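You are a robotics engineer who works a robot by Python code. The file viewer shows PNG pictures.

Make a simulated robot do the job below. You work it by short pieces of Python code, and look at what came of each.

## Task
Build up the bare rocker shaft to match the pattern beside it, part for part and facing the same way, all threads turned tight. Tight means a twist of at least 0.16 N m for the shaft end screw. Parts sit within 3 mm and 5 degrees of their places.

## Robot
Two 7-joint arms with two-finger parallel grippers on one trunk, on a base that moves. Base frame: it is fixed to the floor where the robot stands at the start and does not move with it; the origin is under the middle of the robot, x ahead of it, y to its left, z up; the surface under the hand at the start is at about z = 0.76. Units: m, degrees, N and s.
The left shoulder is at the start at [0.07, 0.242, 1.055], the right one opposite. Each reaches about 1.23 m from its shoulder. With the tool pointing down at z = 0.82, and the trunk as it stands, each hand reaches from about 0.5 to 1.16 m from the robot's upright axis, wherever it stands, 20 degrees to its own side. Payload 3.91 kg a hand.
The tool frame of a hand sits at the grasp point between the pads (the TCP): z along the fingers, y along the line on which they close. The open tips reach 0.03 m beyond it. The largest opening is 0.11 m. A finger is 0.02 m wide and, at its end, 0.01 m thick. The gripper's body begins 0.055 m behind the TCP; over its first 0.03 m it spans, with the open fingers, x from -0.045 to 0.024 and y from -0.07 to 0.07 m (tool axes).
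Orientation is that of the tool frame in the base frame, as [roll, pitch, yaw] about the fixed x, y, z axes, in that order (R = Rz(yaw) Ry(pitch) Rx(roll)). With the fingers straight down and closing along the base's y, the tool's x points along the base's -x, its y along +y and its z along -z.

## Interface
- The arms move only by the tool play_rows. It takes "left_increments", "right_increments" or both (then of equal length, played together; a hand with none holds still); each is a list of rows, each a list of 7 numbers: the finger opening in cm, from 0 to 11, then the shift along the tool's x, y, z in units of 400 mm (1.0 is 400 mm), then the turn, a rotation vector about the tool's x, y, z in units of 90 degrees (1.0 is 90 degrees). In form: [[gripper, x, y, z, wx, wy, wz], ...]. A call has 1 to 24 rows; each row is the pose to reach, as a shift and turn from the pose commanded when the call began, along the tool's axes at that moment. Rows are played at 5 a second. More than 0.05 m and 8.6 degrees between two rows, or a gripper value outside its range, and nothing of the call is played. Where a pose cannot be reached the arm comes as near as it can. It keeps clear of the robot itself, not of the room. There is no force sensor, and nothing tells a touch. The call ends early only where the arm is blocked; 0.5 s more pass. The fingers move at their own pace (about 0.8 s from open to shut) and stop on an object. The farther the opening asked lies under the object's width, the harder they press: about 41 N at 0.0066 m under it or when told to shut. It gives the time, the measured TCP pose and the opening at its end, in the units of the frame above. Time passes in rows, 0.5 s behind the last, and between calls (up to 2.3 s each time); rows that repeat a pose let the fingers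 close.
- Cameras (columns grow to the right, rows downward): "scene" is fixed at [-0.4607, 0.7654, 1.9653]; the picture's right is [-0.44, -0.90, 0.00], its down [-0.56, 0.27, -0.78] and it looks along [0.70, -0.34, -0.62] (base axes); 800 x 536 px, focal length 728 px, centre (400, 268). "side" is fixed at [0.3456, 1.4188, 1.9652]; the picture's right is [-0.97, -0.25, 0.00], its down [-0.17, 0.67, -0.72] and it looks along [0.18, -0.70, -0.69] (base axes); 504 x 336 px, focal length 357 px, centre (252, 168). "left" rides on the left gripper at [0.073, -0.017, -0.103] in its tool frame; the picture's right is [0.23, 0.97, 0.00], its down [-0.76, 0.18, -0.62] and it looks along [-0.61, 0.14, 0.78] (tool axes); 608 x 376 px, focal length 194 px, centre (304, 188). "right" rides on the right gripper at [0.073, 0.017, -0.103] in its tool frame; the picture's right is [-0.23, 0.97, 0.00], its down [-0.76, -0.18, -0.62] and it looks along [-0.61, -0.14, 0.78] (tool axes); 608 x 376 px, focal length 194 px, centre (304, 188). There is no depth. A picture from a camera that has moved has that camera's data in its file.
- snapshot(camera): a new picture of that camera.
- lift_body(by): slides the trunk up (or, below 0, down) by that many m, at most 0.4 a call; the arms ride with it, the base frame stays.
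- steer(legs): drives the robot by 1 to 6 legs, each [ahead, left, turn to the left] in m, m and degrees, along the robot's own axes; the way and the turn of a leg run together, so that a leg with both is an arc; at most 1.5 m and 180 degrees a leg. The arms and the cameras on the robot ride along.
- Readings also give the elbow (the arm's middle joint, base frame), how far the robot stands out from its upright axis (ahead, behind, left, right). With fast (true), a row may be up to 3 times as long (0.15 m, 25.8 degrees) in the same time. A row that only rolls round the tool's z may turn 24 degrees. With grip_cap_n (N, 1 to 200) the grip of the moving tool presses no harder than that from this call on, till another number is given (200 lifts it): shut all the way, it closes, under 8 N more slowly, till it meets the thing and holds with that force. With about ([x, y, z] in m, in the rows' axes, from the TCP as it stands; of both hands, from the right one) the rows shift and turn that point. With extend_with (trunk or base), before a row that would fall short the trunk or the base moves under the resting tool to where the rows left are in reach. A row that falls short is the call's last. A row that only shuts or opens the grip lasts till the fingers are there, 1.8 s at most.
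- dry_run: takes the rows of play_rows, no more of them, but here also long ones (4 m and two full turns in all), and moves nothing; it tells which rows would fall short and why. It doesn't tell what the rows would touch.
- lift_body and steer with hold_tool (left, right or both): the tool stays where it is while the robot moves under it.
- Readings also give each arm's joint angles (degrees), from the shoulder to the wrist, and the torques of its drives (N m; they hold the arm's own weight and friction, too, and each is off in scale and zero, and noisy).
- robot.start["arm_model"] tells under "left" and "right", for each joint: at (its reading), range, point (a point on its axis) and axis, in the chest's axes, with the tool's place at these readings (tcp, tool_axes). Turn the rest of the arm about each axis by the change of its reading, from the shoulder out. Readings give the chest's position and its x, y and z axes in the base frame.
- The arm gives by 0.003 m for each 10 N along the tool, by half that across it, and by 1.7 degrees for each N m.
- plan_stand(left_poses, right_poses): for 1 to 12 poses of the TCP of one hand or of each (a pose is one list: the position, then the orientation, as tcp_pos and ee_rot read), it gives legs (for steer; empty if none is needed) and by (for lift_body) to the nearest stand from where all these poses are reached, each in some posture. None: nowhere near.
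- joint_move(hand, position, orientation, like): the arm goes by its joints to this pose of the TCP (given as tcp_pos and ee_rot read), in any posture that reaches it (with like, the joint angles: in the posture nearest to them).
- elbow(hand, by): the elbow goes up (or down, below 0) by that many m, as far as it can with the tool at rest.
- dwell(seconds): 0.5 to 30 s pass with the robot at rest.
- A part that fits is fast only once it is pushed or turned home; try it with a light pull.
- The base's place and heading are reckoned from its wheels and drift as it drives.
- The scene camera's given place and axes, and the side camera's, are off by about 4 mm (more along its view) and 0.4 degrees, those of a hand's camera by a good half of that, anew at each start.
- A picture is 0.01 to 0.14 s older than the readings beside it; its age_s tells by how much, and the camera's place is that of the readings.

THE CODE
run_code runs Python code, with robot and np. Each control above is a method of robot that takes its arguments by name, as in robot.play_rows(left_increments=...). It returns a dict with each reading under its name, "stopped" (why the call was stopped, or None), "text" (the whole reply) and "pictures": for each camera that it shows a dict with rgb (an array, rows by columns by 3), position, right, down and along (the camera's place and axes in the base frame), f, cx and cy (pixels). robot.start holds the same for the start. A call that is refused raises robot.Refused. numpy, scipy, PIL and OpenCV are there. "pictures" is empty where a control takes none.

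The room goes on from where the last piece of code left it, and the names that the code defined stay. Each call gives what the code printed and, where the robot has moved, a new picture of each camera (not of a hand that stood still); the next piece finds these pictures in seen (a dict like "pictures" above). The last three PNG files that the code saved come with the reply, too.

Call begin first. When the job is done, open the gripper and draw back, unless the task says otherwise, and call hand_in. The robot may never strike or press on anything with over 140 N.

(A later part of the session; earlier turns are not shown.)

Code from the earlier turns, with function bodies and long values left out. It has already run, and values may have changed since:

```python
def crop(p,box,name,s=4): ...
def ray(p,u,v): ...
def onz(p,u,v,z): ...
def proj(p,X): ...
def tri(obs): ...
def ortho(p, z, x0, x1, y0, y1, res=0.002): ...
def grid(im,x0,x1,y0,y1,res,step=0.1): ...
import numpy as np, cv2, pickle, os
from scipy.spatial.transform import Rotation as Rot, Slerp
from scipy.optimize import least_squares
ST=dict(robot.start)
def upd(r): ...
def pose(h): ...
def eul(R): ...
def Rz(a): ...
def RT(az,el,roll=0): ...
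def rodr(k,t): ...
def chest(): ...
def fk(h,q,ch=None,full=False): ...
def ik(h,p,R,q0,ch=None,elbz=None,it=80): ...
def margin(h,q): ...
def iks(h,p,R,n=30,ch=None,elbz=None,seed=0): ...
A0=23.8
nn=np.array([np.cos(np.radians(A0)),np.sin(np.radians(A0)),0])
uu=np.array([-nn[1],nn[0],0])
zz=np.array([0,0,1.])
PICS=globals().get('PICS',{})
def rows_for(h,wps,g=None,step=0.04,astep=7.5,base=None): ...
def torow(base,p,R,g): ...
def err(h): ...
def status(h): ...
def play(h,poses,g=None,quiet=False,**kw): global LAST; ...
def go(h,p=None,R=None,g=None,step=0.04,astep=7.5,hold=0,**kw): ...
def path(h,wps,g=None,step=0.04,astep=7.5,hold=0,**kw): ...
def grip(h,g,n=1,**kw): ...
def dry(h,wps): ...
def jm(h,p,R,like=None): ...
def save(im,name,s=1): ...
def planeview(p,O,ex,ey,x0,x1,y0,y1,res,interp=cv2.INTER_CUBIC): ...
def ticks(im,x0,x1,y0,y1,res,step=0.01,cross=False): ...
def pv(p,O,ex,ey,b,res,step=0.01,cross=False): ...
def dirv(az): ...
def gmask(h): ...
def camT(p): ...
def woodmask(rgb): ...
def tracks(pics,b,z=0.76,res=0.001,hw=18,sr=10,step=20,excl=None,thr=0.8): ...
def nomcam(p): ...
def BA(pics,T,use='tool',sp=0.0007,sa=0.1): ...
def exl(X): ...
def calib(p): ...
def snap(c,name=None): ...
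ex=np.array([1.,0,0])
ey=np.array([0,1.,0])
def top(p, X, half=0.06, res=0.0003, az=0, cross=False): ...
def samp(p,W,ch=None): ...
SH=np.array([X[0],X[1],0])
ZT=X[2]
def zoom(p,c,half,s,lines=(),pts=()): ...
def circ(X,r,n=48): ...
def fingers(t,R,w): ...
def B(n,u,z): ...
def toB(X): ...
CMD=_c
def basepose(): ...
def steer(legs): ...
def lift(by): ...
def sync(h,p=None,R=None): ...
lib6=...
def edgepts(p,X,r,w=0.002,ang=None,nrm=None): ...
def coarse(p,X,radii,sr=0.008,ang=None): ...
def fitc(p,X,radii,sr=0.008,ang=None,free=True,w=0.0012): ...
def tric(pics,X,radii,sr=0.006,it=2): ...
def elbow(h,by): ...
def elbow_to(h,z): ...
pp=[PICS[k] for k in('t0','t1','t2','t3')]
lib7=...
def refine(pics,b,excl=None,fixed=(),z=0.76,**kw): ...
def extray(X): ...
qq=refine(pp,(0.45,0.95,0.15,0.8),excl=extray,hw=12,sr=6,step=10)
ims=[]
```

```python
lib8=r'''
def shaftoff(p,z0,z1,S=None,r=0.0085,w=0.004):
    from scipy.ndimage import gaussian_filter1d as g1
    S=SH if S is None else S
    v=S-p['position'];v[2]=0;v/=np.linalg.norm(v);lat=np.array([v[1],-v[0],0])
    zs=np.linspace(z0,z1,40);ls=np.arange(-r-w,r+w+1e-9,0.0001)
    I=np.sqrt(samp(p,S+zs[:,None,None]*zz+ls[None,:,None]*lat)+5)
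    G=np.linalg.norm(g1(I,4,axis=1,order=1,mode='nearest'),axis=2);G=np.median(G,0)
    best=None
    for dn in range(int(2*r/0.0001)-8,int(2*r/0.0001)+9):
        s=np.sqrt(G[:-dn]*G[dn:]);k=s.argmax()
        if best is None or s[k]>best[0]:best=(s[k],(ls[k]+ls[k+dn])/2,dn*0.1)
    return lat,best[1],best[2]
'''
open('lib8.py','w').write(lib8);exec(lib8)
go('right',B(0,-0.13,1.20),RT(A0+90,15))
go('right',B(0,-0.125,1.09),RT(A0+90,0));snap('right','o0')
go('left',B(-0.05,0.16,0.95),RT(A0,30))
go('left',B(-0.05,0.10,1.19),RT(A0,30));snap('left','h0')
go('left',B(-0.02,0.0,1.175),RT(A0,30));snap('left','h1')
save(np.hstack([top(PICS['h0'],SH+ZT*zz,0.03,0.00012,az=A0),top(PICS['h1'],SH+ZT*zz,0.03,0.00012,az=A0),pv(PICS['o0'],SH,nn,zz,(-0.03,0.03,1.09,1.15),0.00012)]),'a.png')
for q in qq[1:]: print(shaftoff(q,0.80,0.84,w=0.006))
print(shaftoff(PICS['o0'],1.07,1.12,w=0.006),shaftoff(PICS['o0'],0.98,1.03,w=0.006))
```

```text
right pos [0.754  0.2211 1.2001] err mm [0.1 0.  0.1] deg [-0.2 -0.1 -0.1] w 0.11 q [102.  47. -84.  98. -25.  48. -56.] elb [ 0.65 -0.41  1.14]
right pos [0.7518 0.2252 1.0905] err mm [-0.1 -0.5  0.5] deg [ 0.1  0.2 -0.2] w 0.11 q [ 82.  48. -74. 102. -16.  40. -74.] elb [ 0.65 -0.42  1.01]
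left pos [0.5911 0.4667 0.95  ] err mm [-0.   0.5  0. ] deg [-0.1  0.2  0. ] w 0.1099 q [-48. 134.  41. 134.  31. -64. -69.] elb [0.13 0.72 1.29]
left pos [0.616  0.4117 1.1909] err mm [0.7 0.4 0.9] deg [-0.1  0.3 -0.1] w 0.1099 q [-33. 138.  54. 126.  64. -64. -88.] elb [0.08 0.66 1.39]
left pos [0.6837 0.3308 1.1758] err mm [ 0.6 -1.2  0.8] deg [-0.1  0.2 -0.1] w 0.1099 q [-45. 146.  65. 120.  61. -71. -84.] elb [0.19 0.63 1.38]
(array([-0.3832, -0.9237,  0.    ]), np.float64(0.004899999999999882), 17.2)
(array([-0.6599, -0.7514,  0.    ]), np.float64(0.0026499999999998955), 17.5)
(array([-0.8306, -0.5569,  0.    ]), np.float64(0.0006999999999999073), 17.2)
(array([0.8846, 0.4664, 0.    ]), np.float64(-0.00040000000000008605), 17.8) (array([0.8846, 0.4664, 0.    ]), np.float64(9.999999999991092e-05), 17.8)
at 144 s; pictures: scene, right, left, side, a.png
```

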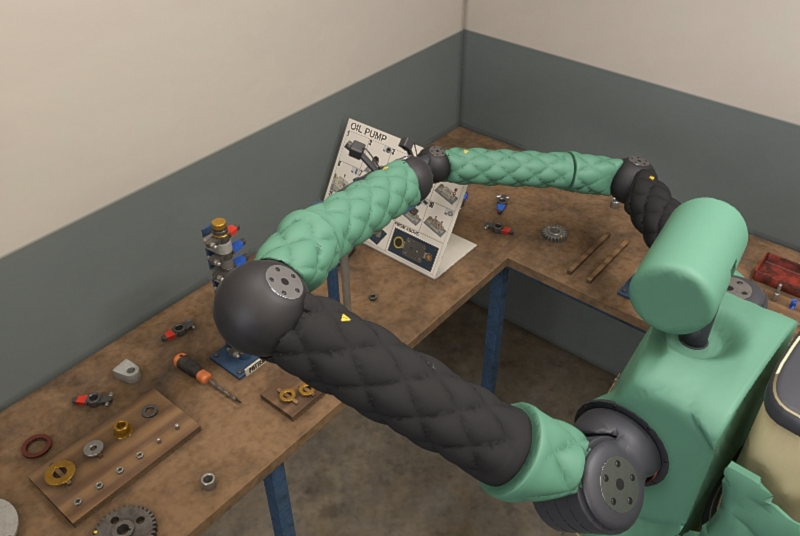

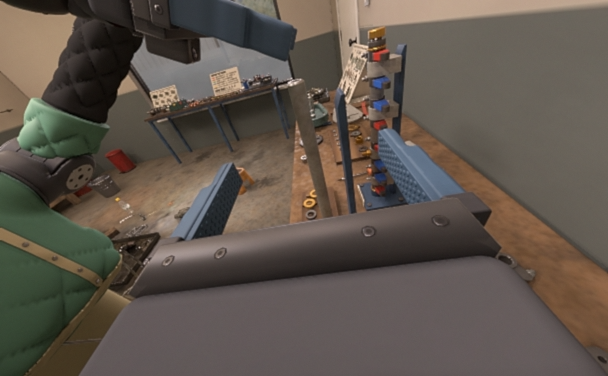

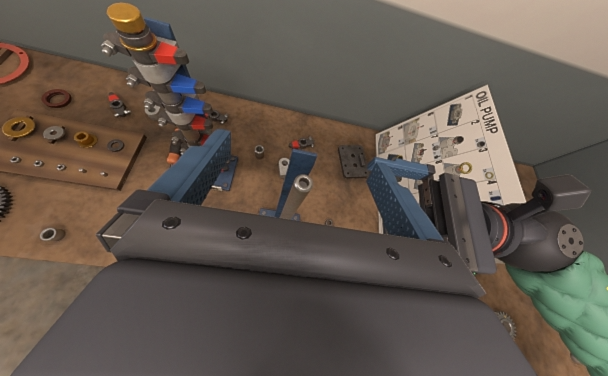

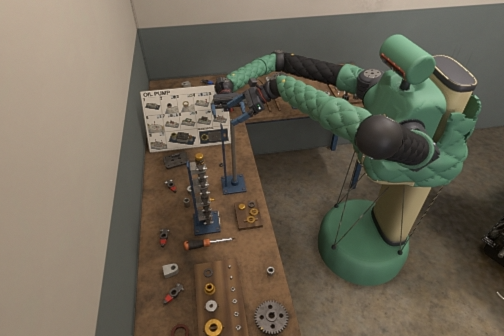

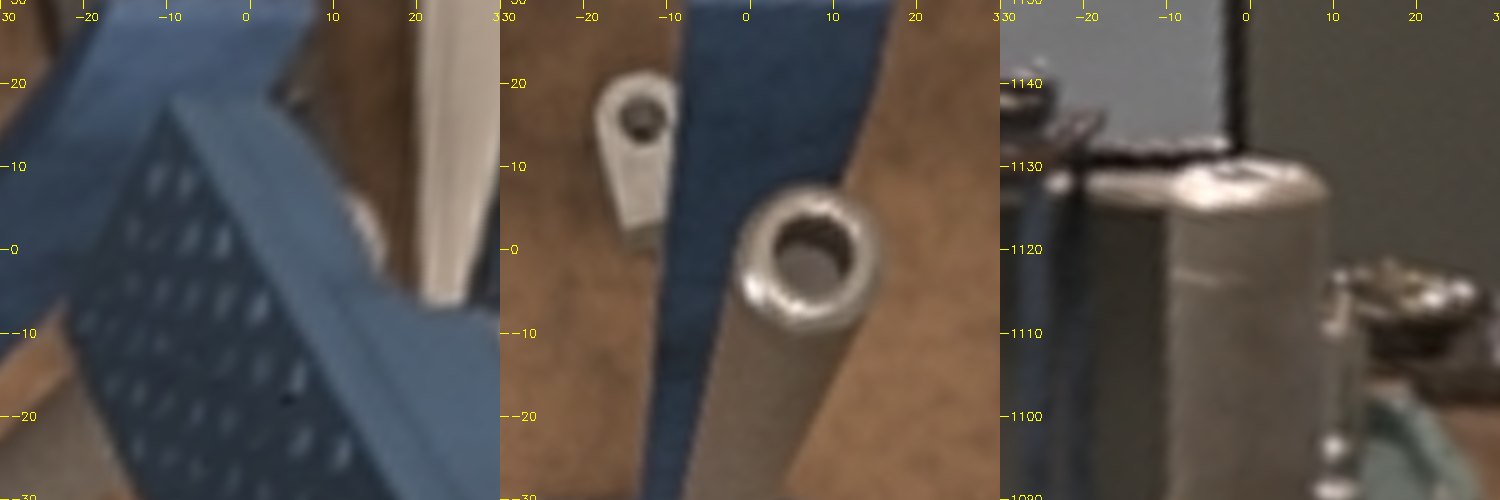

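```python
c,rr,q=fitc(PICS['h1'],B(0,-0.007,1.1295),[0.0048],0.002);print(toB(c),rr,q)
W1=B(-0.0355,0.2228,0.786);W2=B(-0.0554,0.1846,0.786);RING=B(-0.0525,0.140,0.784);SCREW=B(-0.0082,0.1475,0.787)
SH=B(-0.0005,-0.0073,0);ZT=1.1295
c0,C0=chest()
for back in(0,0.1):
    ch=(c0-back*nn,C0);print('back',back)
    for h,p,R in [('left',W1+np.array([0,0,0.02])-0.02*nn,RT(A0,30)),('left',B(-0.02,0,1.17),RT(A0,30)),('left',B(-0.02,0,0.82),RT(A0,30)),('left',B(0,0.02,1.17),RT(A0-90,30)),('left',B(0,0.02,0.9),RT(A0-90,30))]:
        print(h,p)
        for o in iks(h,p,R,elbz=1.1,ch=ch,n=24)[:3]: print('  ',np.round(o[0]),np.round(o[1],2),round(o[2]))
```

```text
[-0.0015 -0.0073  1.1295] [0.0049] 0.8493150684931506
back 0
left [0.5608 0.5215 0.806 ]
   [ 103.   61. -125.  131.   12.  -65.  -77.] [0.08 0.78 1.1 ] 13
left [0.6856 0.3251 1.17  ]
   [  94.   35.  -69.  119.   43.  -99. -106.] [0.31 0.67 1.1 ] 16
   [  94.   35.  -69.  119. -137.   99.   74.] [0.31 0.67 1.1 ] 16
   [-65. 143.  87. 119.  53. -85. -94.] [0.26 0.67 1.25] 1
left [0.6856 0.3251 0.82  ]
   [  97.   34. -115.  122.   22.  -80.  -71.] [0.32 0.67 1.1 ] 22
   [  97.   34. -115.  122. -158.   80.  109.] [0.32 0.67 1.1 ] 6
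left [0.6959 0.3514 1.17  ]
   [ 95.  46. -73. 100. -50.  58. -37.] [0.22 0.73 1.1 ] 44
   [ 95.  46. -73. 100. 130. -58. 143.] [0.22 0.73 1.1 ] 29
left [0.6959 0.3514 0.9   ]
   [  98.   48. -107.  104.  -33.   35.  -67.] [0.2  0.74 1.1 ] 40
   [  98.   48. -107.  104.  147.  -35.  113.] [0.2  0.74 1.1 ] 17
   [ 121.   37. -141.  104. -163.  -32.   73.] [0.24 0.67 1.26] 1
back 0.1
left [0.5608 0.5215 0.806 ]
   [ 101.   56. -122.  118.   16.  -57.  -80.] [0.04 0.72 1.1 ] 25
left [0.6856 0.3251 1.17  ]
   [  94.   33.  -71.  107.   41.  -90. -112.] [0.23 0.62 1.1 ] 25
   [  94.   33.  -71.  107. -139.   90.   68.] [0.23 0.62 1.1 ] 25
left [0.6856 0.3251 0.82  ]
   [  97.   32. -114.  109.   24.  -70.  -76.] [0.24 0.62 1.1 ] 33
   [  97.   32. -114.  109. -156.   70.  104.] [0.24 0.62 1.1 ] 8
left [0.6959 0.3514 1.17  ]
   [ 94.  39. -74.  84. -48.  64. -45.] [0.18 0.66 1.1 ] 51
   [ 94.  39. -73.  84. 132. -64. 135.] [0.18 0.66 1.1 ] 32
left [0.6959 0.3514 0.9   ]
   [  97.   41. -107.   88.  -25.   43.  -75.] [0.17 0.67 1.1 ] 40
   [  97.   41. -107.   88.  155.  -43.  105.] [0.17 0.67 1.1 ] 9
at 144 s; pictures: none, as the robot has not moved
```

```python
SH=B(-0.0005,0,0)
go('left',B(-0.08,0.15,1.25),RT(A0,30))
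tp=B(-0.09,0.20,1.26)
o=iks('left',tp,RT(A0,30),elbz=1.1,n=24);print([(np.round(a[0]),np.round(a[1],2)) for a in o[:3]])
q,e,el=ik('left',tp,RT(A0,30),[94,50,-69,125,43,-90,-106],elbz=1.08);print(q,e)
jm('left',tp,RT(A0,30),like=q)
```

```text
left pos [0.5681 0.4387 1.2505] err mm [-1.6  0.8  0.5] deg [-0.1  0.2 -0. ] w 0.1099 q [-35. 129.  65. 126.  69. -71. -99.] elb [0.04 0.71 1.34]
[(array([  94.,   54.,  -54.,  126.,   57.,  -98., -119.]), array([0.14, 0.76, 1.1 ])), (array([  94.,   54.,  -54.,  126., -123.,   98.,   61.]), array([0.14, 0.76, 1.1 ])), (array([ -65.,  121.,  101.,  126.,   63.,  -86., -112.]), array([0.07, 0.76, 1.19]))]
[  89.9587   52.5449  -49.1997  126.3858   55.884  -100.5777 -120.3521] 2.0684457269055908e-16
Traceback (most recent call last):
  File "code31", line 7, in <module>
    jm('left',tp,RT(A0,30),like=q)
    ~~^^^^^^^^^^^^^^^^^^^^^^^^^^^^
Refused: it found no way there; nothing moved
at 146 s; pictures: scene, right, left, side
```

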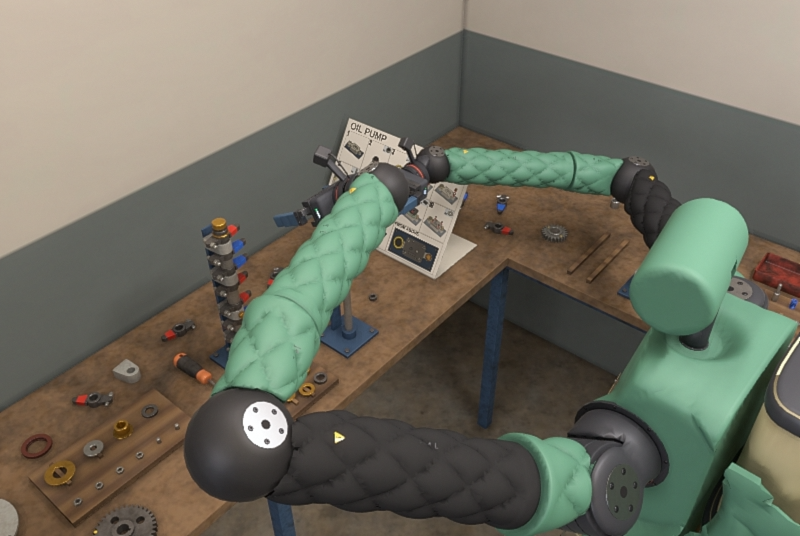

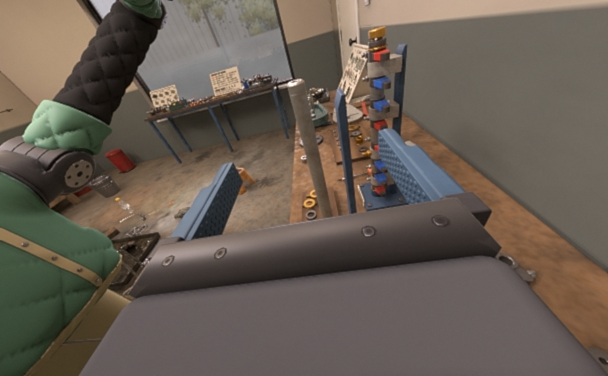

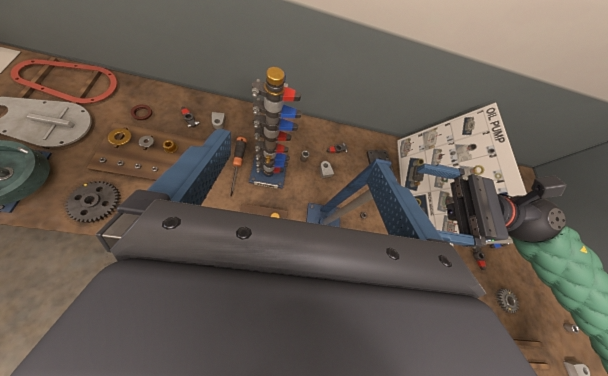

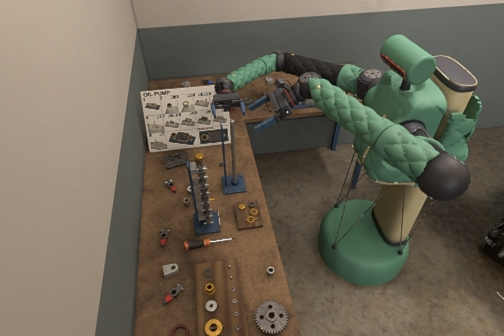

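```python
tp=B(-0.10,0.46,1.25)
go('left',tp,RT(A0+10,35))
elbow_to('left',1.12)
q,e,el=ik('left',tp,RT(A0+10,35),[94,70,-69,120,43,-90,-106],elbz=1.10);print(q,e)
jm('left',tp,RT(A0+10,35),like=q)
```

```text
left pos [0.4282 0.7141 1.2522] err mm [1.8 0.6 2.2] deg [-0.2  0.1 -0.1] w 0.1099 q [ -27.  101.   60.  121.   73.  -78. -128.] elb [-0.14  0.77  1.16]
left pos [0.4256 0.7147 1.2507] err mm [-0.8  1.2  0.7] deg [-0.2  0.1 -0.1] w 0.1099 q [ -58.   99.   94.  121.   70.  -84. -130.] elb [-0.12  0.78  1.12]
[ 103.3416   79.9093  -66.3414  120.4579   67.9126  -85.5578 -131.1934] 2.7183681961837367e-16
left pos [0.426  0.7145 1.2506] err mm [-0.4  1.   0.6] deg [-0.   0.1 -0.2] w 0.1099 q [  96.   80.  -58.  122.   67.  -87. -131.] elb [-0.1   0.79  1.1 ]
at 162 s; pictures: scene, right, left, side
```

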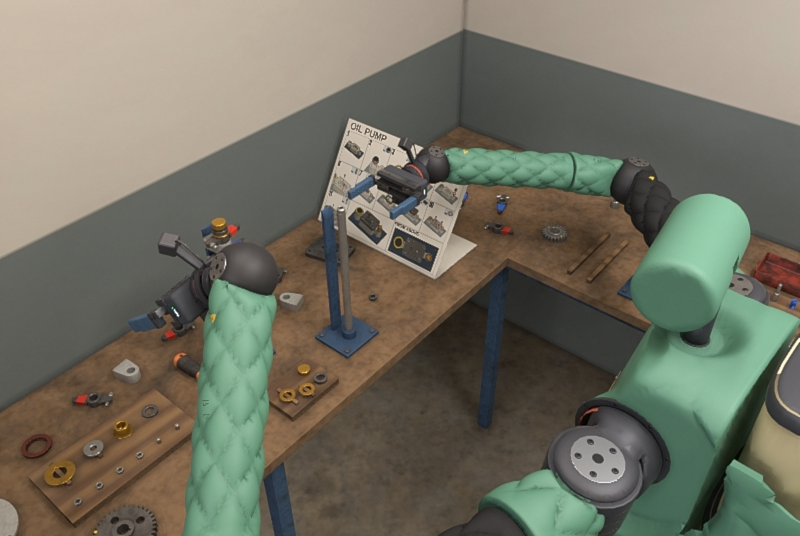

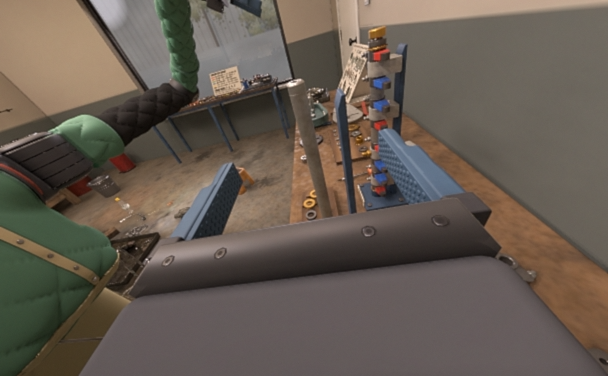

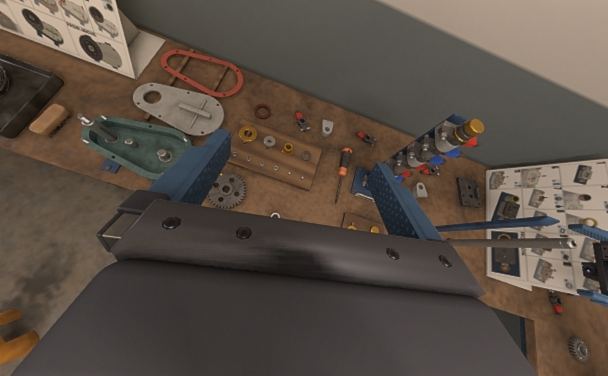

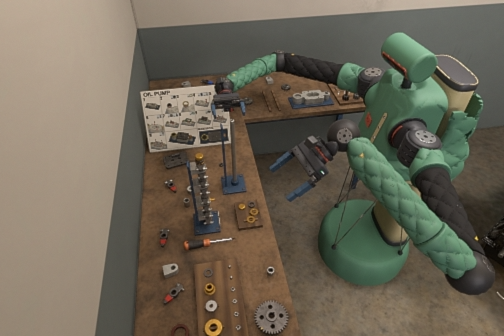

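```python
lib9=r'''
EL=30
def tcp_for(C,az,ahead,zl,el=None):
    R=RT(az,EL if el is None else el)
    L=np.array([C[0],C[1],zl])+ahead*dirv(az)
    return L-R@np.array([-0.01,0,0.03]),R
def intool(p,X): return p['R'].T@(np.array(X)-p['t'])
'''
open('lib9.py','w').write(lib9);exec(lib9)
AZ=A0+5
path('left',[(B(-0.07,0.30,1.10),RT(A0,30)),(B(-0.06,0.23,0.90),RT(AZ,30))],g=4.3)
p,R=tcp_for(W1,AZ,0.0035,0.7795)
go('left',p+0.025*zz,R);a=snap('left')
c,rr,q=fitc(a,W1,[0.0095,0.01725],0.004);print(toB(c),toB(W1),rr,q)
W1=(c+W1)/2
p,R=tcp_for(W1,AZ,0.0035,0.7795)
go('left',p+0.008*zz,R,step=0.01);a=snap('left')
c,rr,q=fitc(a,W1,[0.0095,0.01725],0.004);print(toB(c),toB(W1),rr,q)
save(zoom(a,proj(a,W1),70,7,fingers(a['t'],a['R'],a['w'])+[(circ(c,rr[1]),(255,0,0))]),'a.png')
```

```text
left pos [0.5564 0.5185 0.8999] err mm [ 0.6 -0.7 -0.1] deg [-0.1 -0.1 -0.1] w 0.0429 q [ 70.  64. -76. 135.  22. -80. -99.] elb [0.04 0.78 0.98]
left pos [0.5637 0.5209 0.8286] err mm [-0.  -0.2  0.4] deg [-0.1 -0.1 -0.1] w 0.0429 q [ 65.  63. -80. 132.  14. -76. -96.] elb [0.04 0.78 0.95]
[-0.0347  0.2296  0.786 ] [-0.0345  0.2301  0.786 ] [0.0095 0.0171] 0.7602739726027398
left pos [0.5629 0.5208 0.8117] err mm [-0.8 -0.1  0.5] deg [-0.1 -0.2 -0.1] w 0.0429 q [ 64.  63. -80. 132.  12. -76. -95.] elb [0.04 0.78 0.94]
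[-0.0347  0.2299  0.786 ] [-0.0346  0.2299  0.786 ] [0.0094 0.017 ] 0.7808219178082192
at 167 s; pictures: scene, right, left, side, a.png
```

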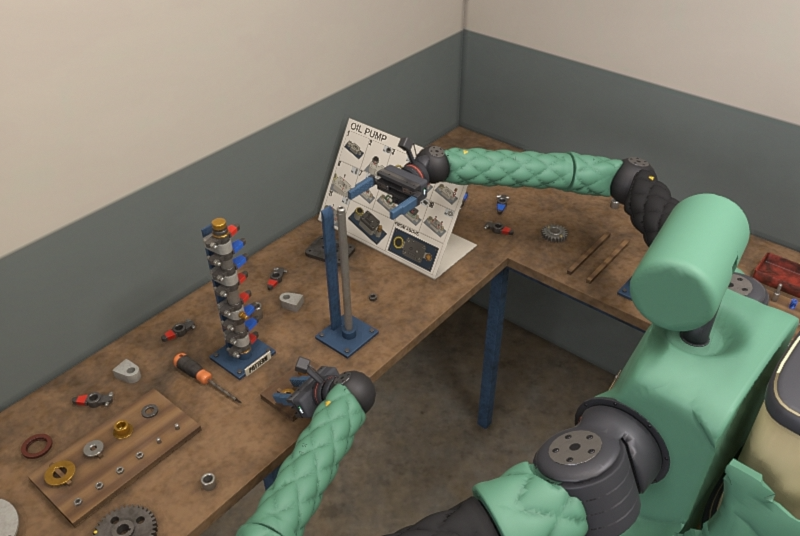

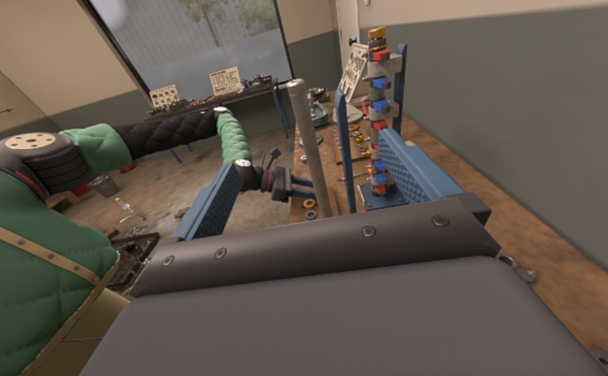

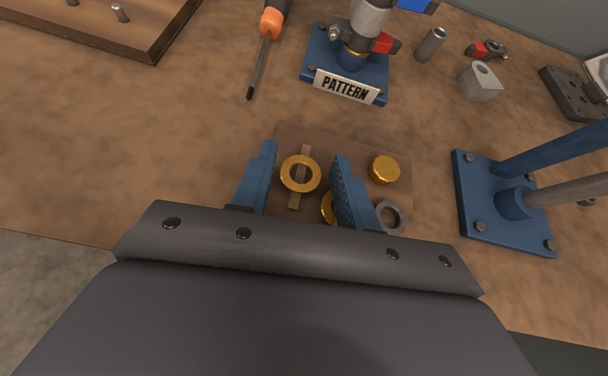

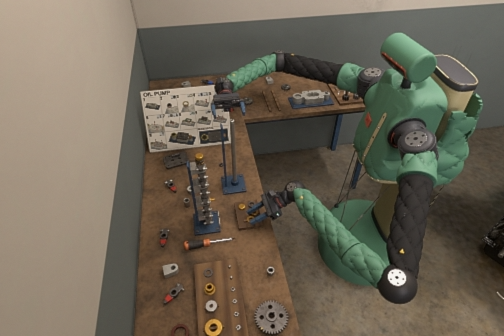

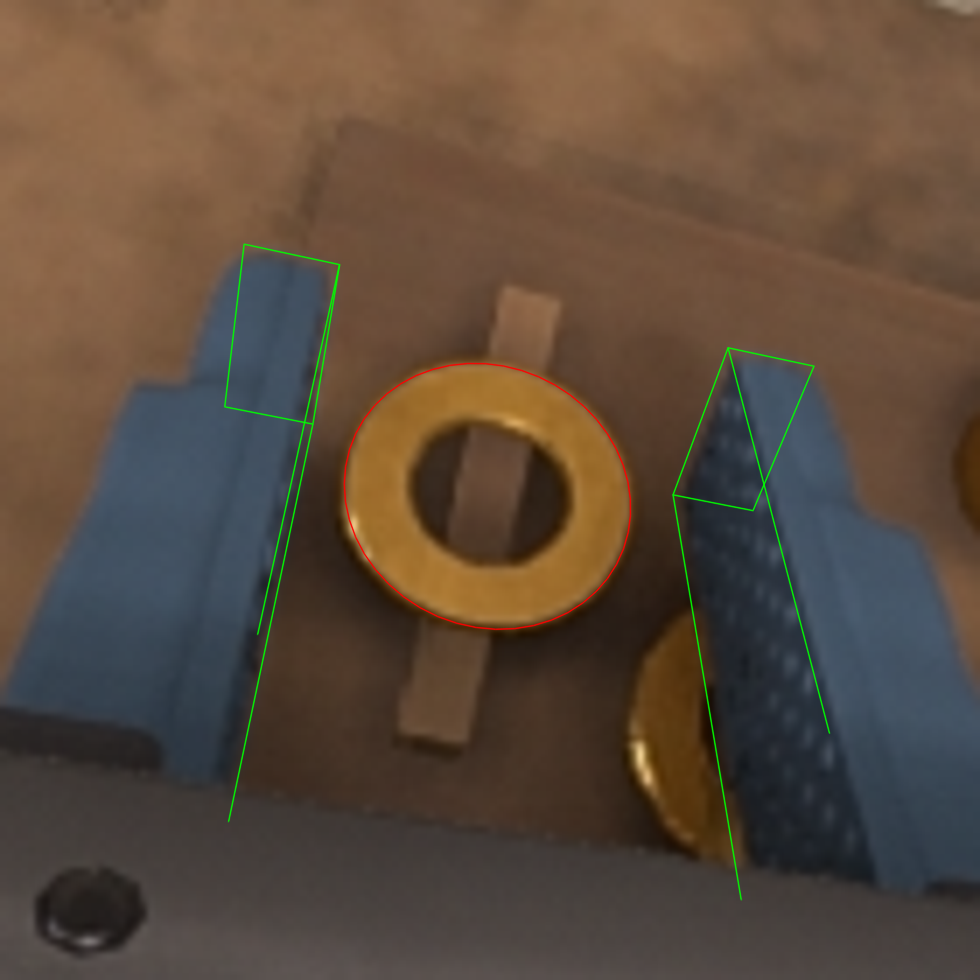

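```python
AZ=A0+25
p,R=tcp_for(W1,AZ,0.0035,0.7795)
go('left',CMD['left'][0]+0.01*zz,quiet=True)
go('left',p+0.012*zz,R,g=4.1,hold=1);a=snap('left')
c,rr,q=fitc(a,W1,[0.0095,0.01725],0.004);print(toB(c),rr,q)
W1=(c+W1)/2
p,R=tcp_for(W1,AZ,0.0035,0.7795)
go('left',p,R,step=0.005,hold=1);a=snap('left')
c,rr,q=fitc(a,W1,[0.0095,0.01725],0.004);print(toB(c),rr,q,intool(a,c))
grip('left',0,3,grip_cap_n=30);b=snap('left')
c,rr,q=fitc(b,W1,[0.0095,0.01725],0.004);print(toB(c),rr,q,intool(b,c))
save(np.hstack([zoom(x,proj(x,W1),60,6,fingers(x['t'],x['R'],x['w'])) for x in(a,b)]),'a.png')
```

```text
left pos [0.5674 0.5162 0.8144] err mm [-0.1  0.1 -0.8] deg [0.  0.2 0.1] w 0.041 q [ 64.  55. -79. 129.  12. -99. -86.] elb [0.11 0.75 0.92]
[-0.0352  0.2296  0.786 ] [0.0093 0.017 ] 0.815068493150685
left pos [0.5677 0.5157 0.8019] err mm [ 0.4 -0.2 -1.3] deg [ 0.1  0.1 -0.2] w 0.041 q [ 63.  55. -79. 128.  10. -98. -86.] elb [0.11 0.75 0.91]
[-0.0351  0.2299  0.786 ] [0.0094 0.0169] 0.7808219178082192 [-0.0056 -0.0005  0.0232]
left pos [0.5673 0.5167 0.8039] err mm [-0.   0.8  0.7] deg [-0.   0.3 -0.1] w 0.0326 q [ 63.  55. -79. 129.  11. -99. -86.] elb [0.11 0.75 0.91]
[-0.0341  0.2304  0.786 ] [0.0096 0.017 ] 0.7191780821917808 [-0.0061  0.0001  0.0245]
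at 171 s; pictures: scene, right, left, side, a.png
```

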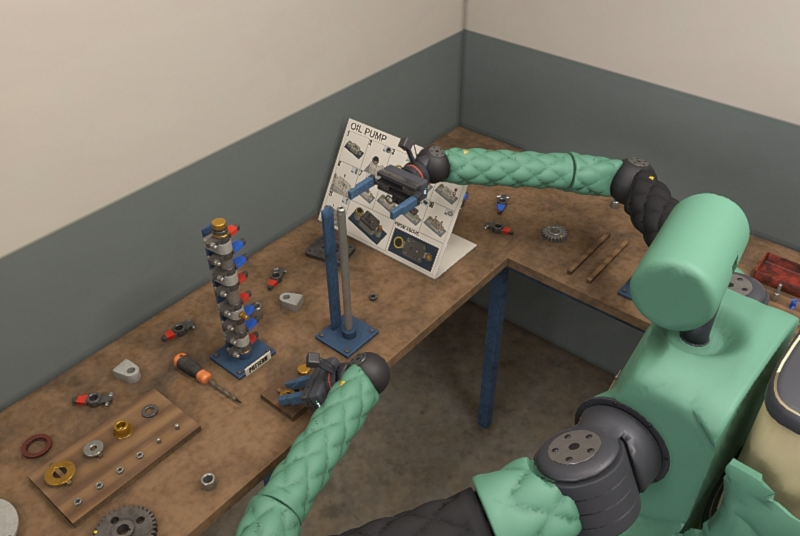

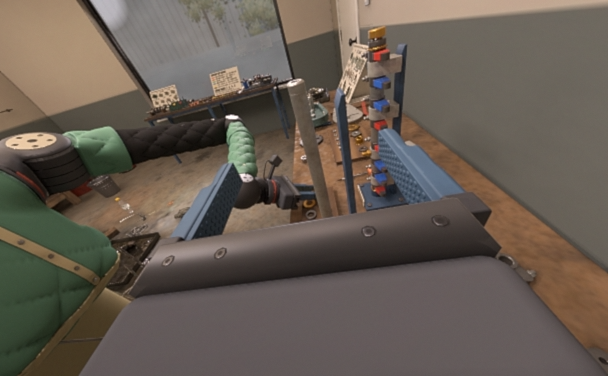

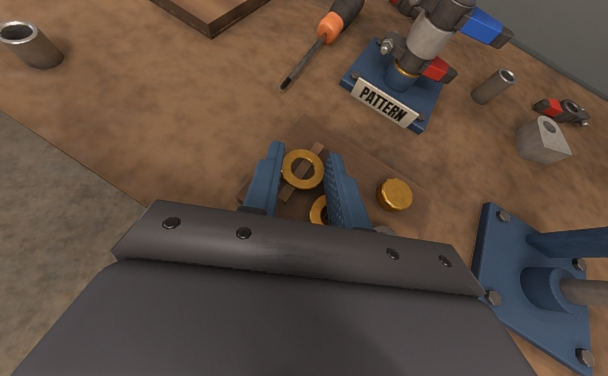

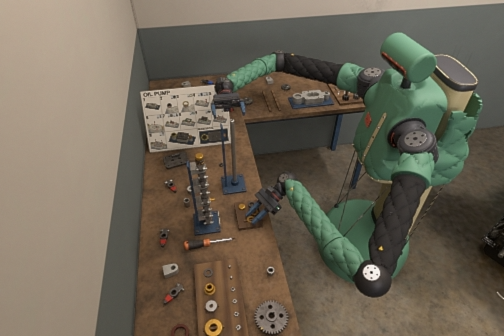

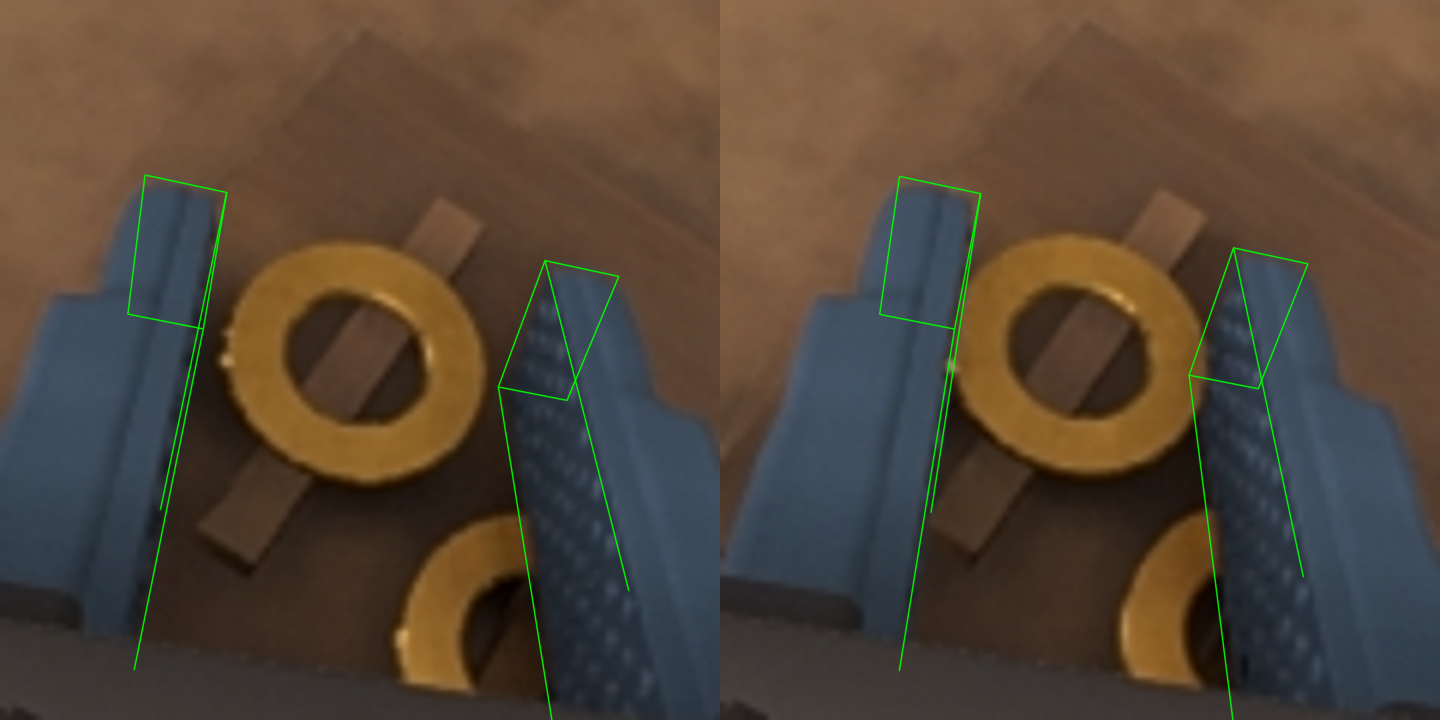

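```python
HELD={}
HELD['left']=intool(b,c)
def held_now(h,p,radii,sr=0.003,ang=None):
    X=p['t']+p['R']@HELD[h]
    c,rr,q=fitc(p,X,radii,sr,ang);return c,rr,q
def aim(h,X,R): return np.array(X)-R@HELD[h]
go('left',CMD['left'][0]+0.04*zz,step=0.015);a=snap('left')
c,rr,q=held_now('left',a,[0.0095,0.01725]);print(intool(a,c),rr,q)
R=RT(A0,30)
path('left',[(B(-0.07,0.20,0.95),RT(A0+10,30)),(B(-0.06,0.12,1.18),R),(aim('left',B(0,0,ZT+0.03),R),R)])
go('left',aim('left',B(0,0,ZT+0.012),R),step=0.01,hold=1);a=snap('left');o=snap('right')
c,rr,q=held_now('left',a,[0.0095,0.01725]);print(intool(a,c),toB(c),rr,q)
def look(a,o,c,r=0.009,zb=None,s=9):
    L=[(circ(SH+ZT*zz,0.0048),(0,255,0)),(circ(c,r),(255,0,0))]
    if zb is not None:L.append((circ([c[0],c[1],zb],r),(0,200,255)))
    save(np.hstack([zoom(a,proj(a,SH+(ZT+0.008)*zz),40,s,L),zoom(o,proj(o,SH+(ZT+0.008)*zz),40,s,L)]),'a.png')
look(a,o,c,0.0095)
```

```text
left pos [0.5678 0.5162 0.8433] err mm [0.5 0.3 0.1] deg [-0.   0.3 -0.1] w 0.0326 q [  65.   55.  -77.  130.   14. -100.  -88.] elb [0.11 0.76 0.93]
[-0.006   0.      0.0247] [0.0097 0.0169] 0.773972602739726
left pos [0.6873 0.3247 1.1767] err mm [ 0.5 -1.  -0.3] deg [ 0.1 -0.2 -0.1] w 0.0326 q [  92.   33.  -66.  120.   42. -101. -107.] elb [0.31 0.67 1.1 ]
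left pos [0.6878 0.3244 1.1585] err mm [ 1.  -1.3 -0.5] deg [ 0.1 -0.1 -0.1] w 0.0326 q [  91.   34.  -67.  121.   40. -101. -106.] elb [0.31 0.67 1.09]
[-0.0062  0.0003  0.0244] [ 0.0002 -0.0011  1.1412] [0.0096 0.0173] 0.6027397260273972
at 177 s; pictures: scene, right, left, side, a.png
```

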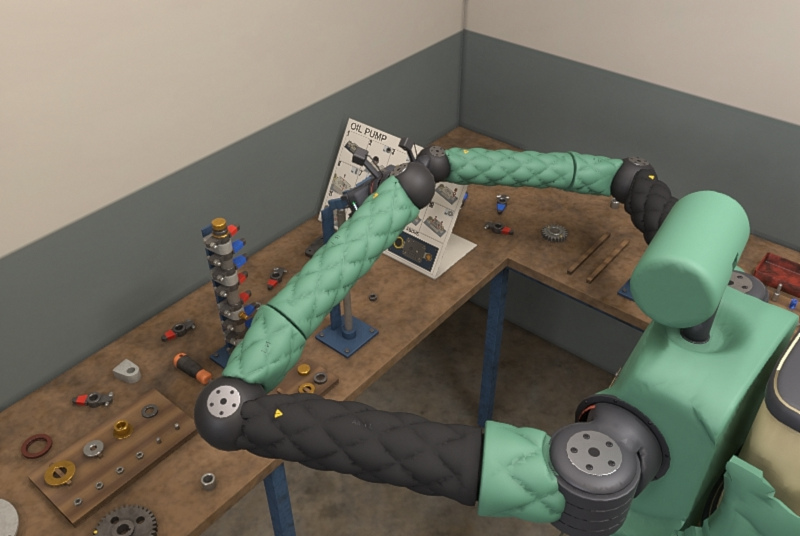

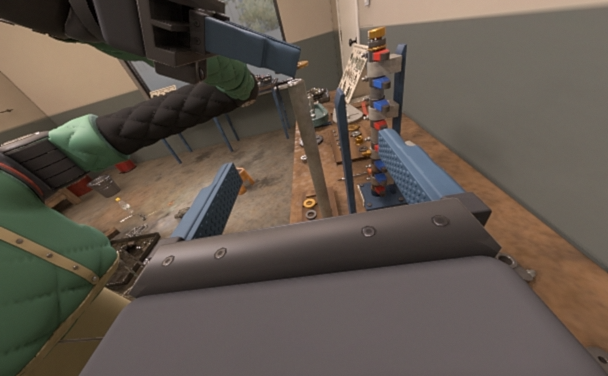

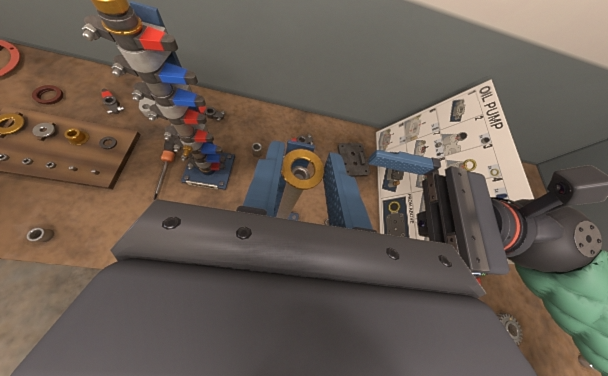

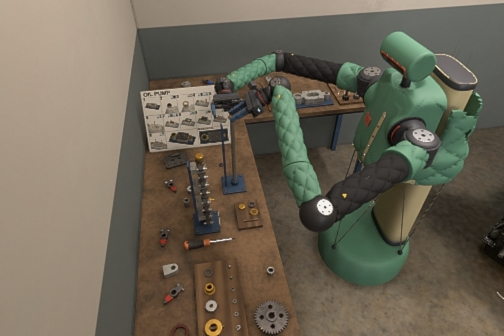

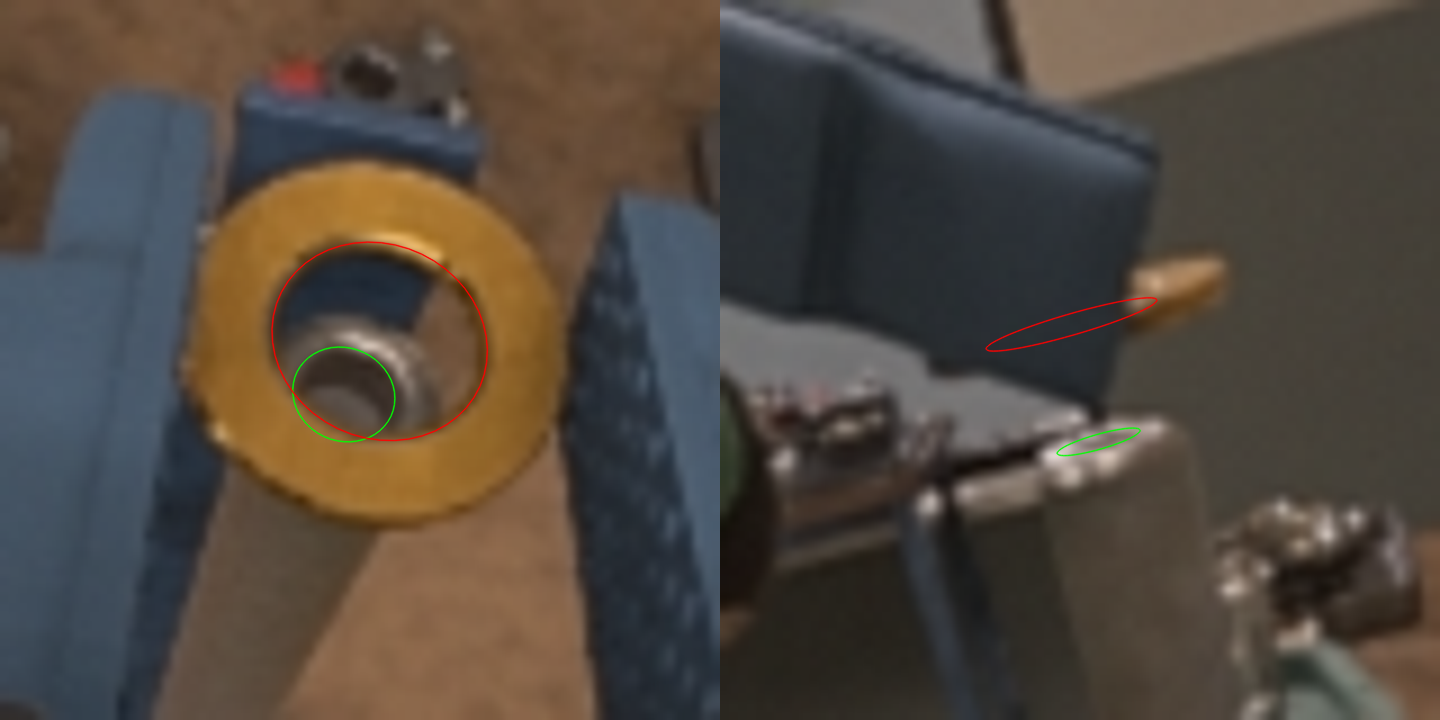

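```python
HELD['left']=intool(a,c)
go('left',CMD['left'][0]+0.001*uu-0.008*zz,step=0.005,hold=1);a=snap('left');o=snap('right')
c,rr,q=held_now('left',a,[0.0095,0.01725]);s,r2,q2=fitc(a,SH+ZT*zz,[0.0048],0.002)
print('part',toB(c),'shaft',toB(s),r2,q2,'diff',toB(c)-toB(s))
look(a,o,c,0.0095)
```

```text
left pos [0.6861 0.3257 1.1498] err mm [-0.3 -0.9 -1.2] deg [ 0.2 -0.1 -0.2] w 0.0326 q [  90.   34.  -68.  121.   40. -100. -106.] elb [0.31 0.68 1.08]
part [0.0001 0.0003 1.1328] shaft [-0.0009 -0.0001  1.1295] [0.0051] 0.8904109589041096 diff [0.0011 0.0004 0.0033]
at 179 s; pictures: scene, left, side, a.png
```

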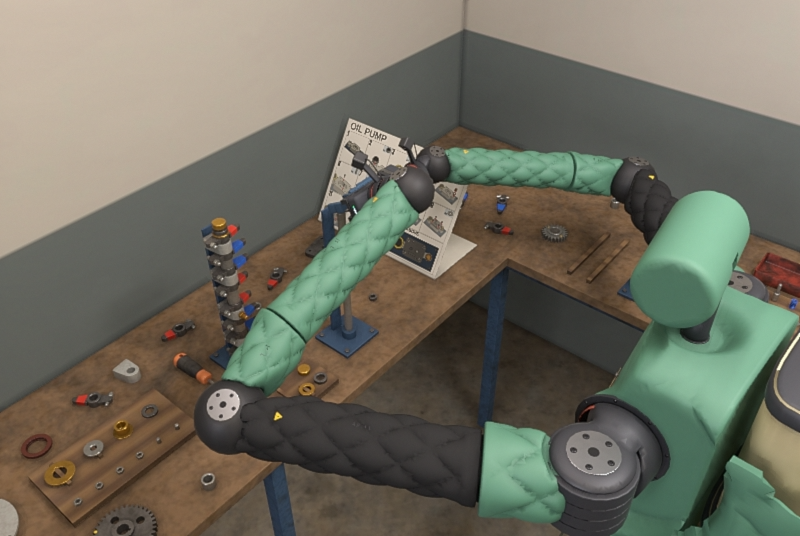

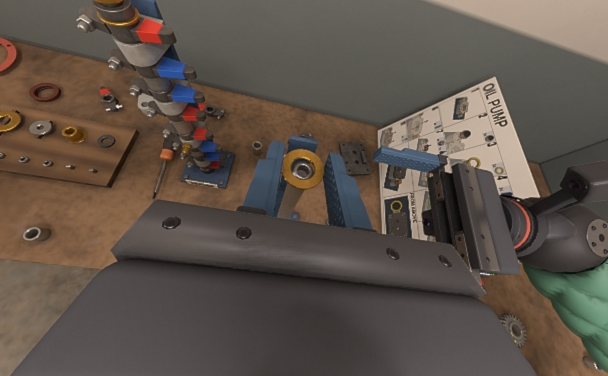

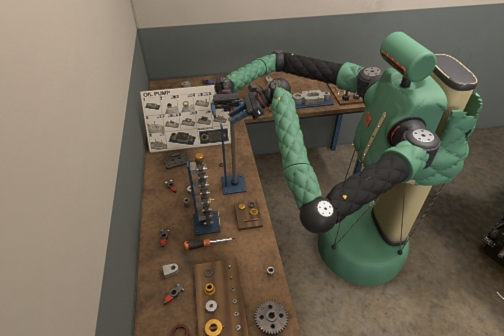

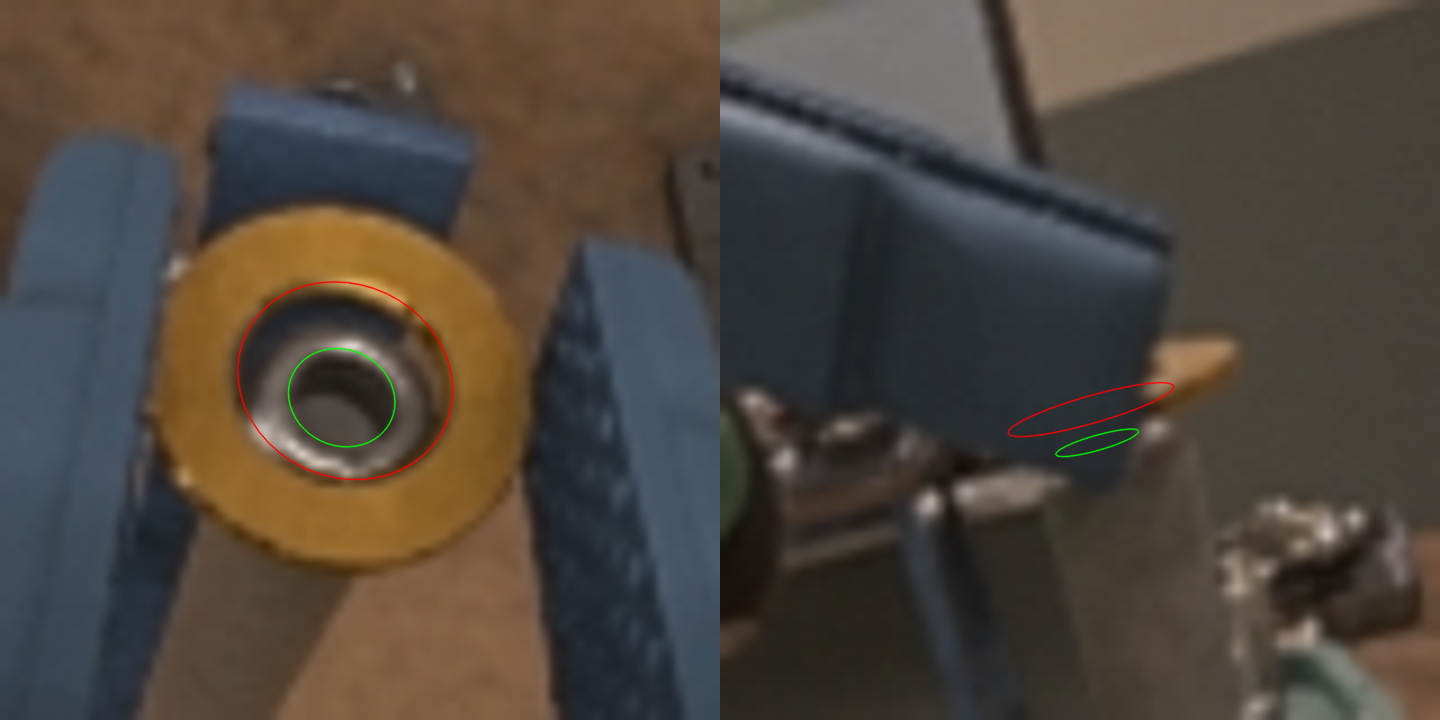

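```python
go('left',CMD['left'][0]-0.0007*nn-0.0004*uu,quiet=True)
go('left',CMD['left'][0]-0.016*zz,step=0.003,hold=1);a=snap('left');o=snap('right')
c=a['t']+a['R']@HELD['left'];print(toB(c),ST['left_joint torques'])
look(a,o,c,0.017)
```

```text
left pos [0.688  0.3254 1.141 ] err mm [ 2.  -0.6  6. ] deg [ 0.3 -1.1 -0.1] w 0.0324 q [  89.   34.  -68.  122.   38. -100. -106.] elb [0.31 0.68 1.07]
[ 0.0012 -0.001   1.1238] [34.57, -4.2, 11.42, -1.27, 2.12, -1.46, -0.08]
at 181 s; pictures: scene, right, left, side, a.png
```

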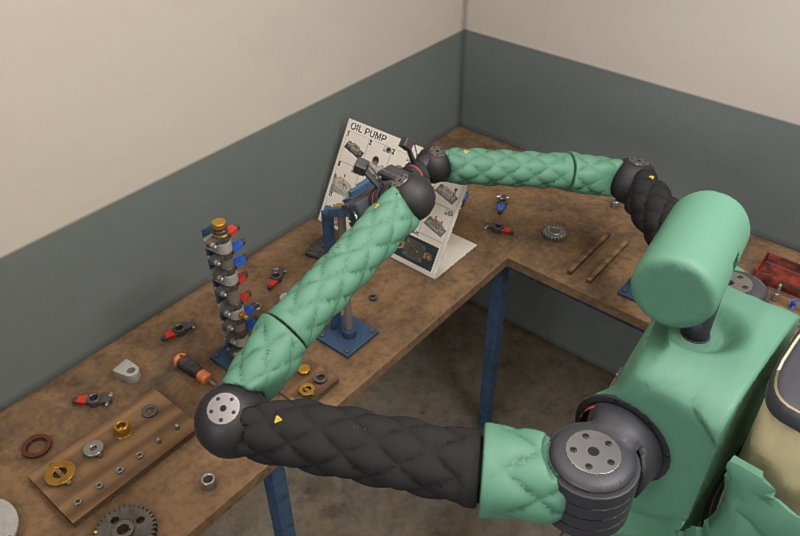

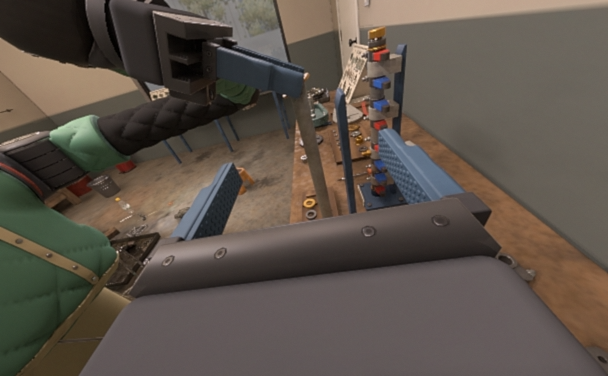

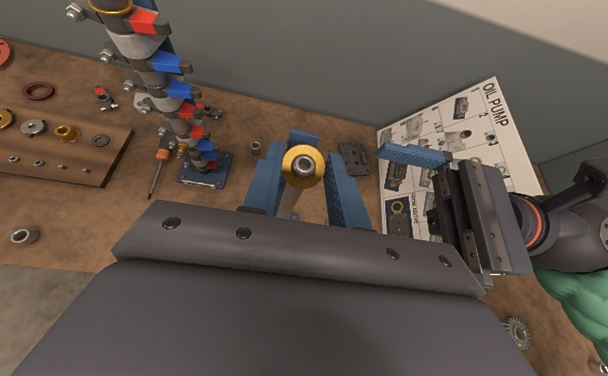

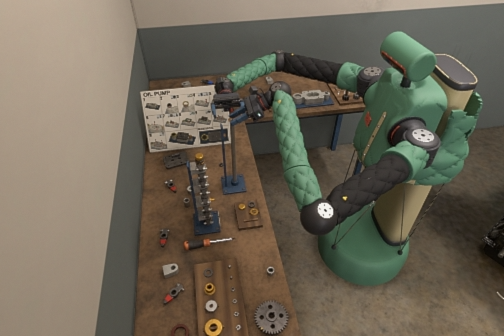

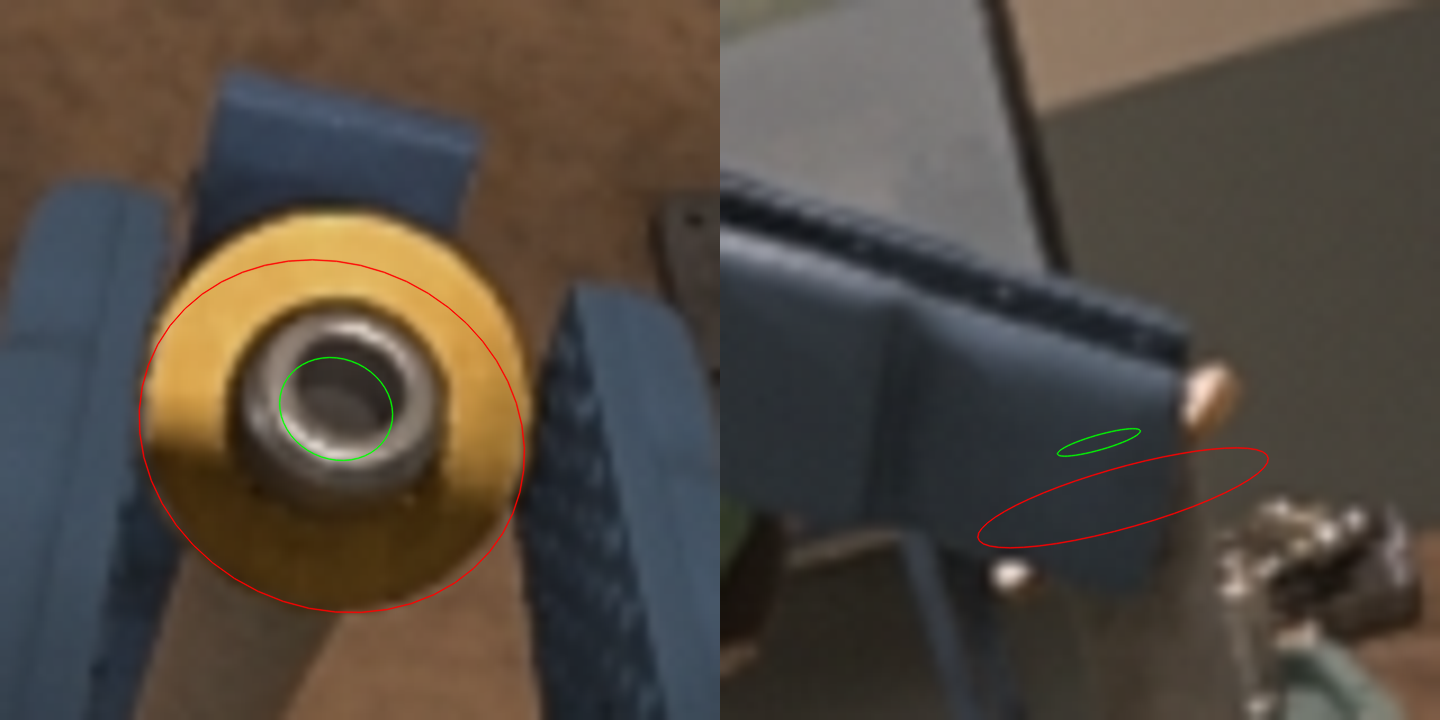

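```python
print('loaded',ST['left_joint torques'])
go('left',CMD['left'][0]+0.008*zz,step=0.004,hold=1);print(ST['left_joint torques'])
a1=snap('left');o1=snap('right')
go('left',CMD['left'][0]+0.022*zz,step=0.005,hold=1);a=snap('left');o=snap('right');print(ST['left_joint torques'])
c=a['t']+a['R']@HELD['left']
look(a,o,c,0.017)
save(np.hstack([pv(x,SH,nn,zz,(-0.03,0.03,1.11,1.17),0.0001) for x in(o1,o)]),'b.png')
```

```text
loaded [34.57, -4.2, 11.42, -1.27, 2.12, -1.46, -0.08]
left pos [0.6856 0.3253 1.1438] err mm [-0.4 -0.7  0.8] deg [ 0.   0.  -0.1] w 0.0326 q [  90.   34.  -68.  121.   39. -100. -106.] elb [0.31 0.68 1.08]
[45.54, -4.19, 18.32, -3.96, -0.99, -0.22, -0.14]
left pos [0.6861 0.3249 1.165 ] err mm [ 0.1 -1.1 -0. ] deg [ 0.1  0.  -0.1] w 0.0326 q [  91.   34.  -67.  120.   41. -101. -107.] elb [0.32 0.68 1.09]
[46.01, -5.62, 17.85, -5.76, -0.86, -0.03, -0.07]
at 183 s; pictures: scene, right, left, side, a.png, b.png
```

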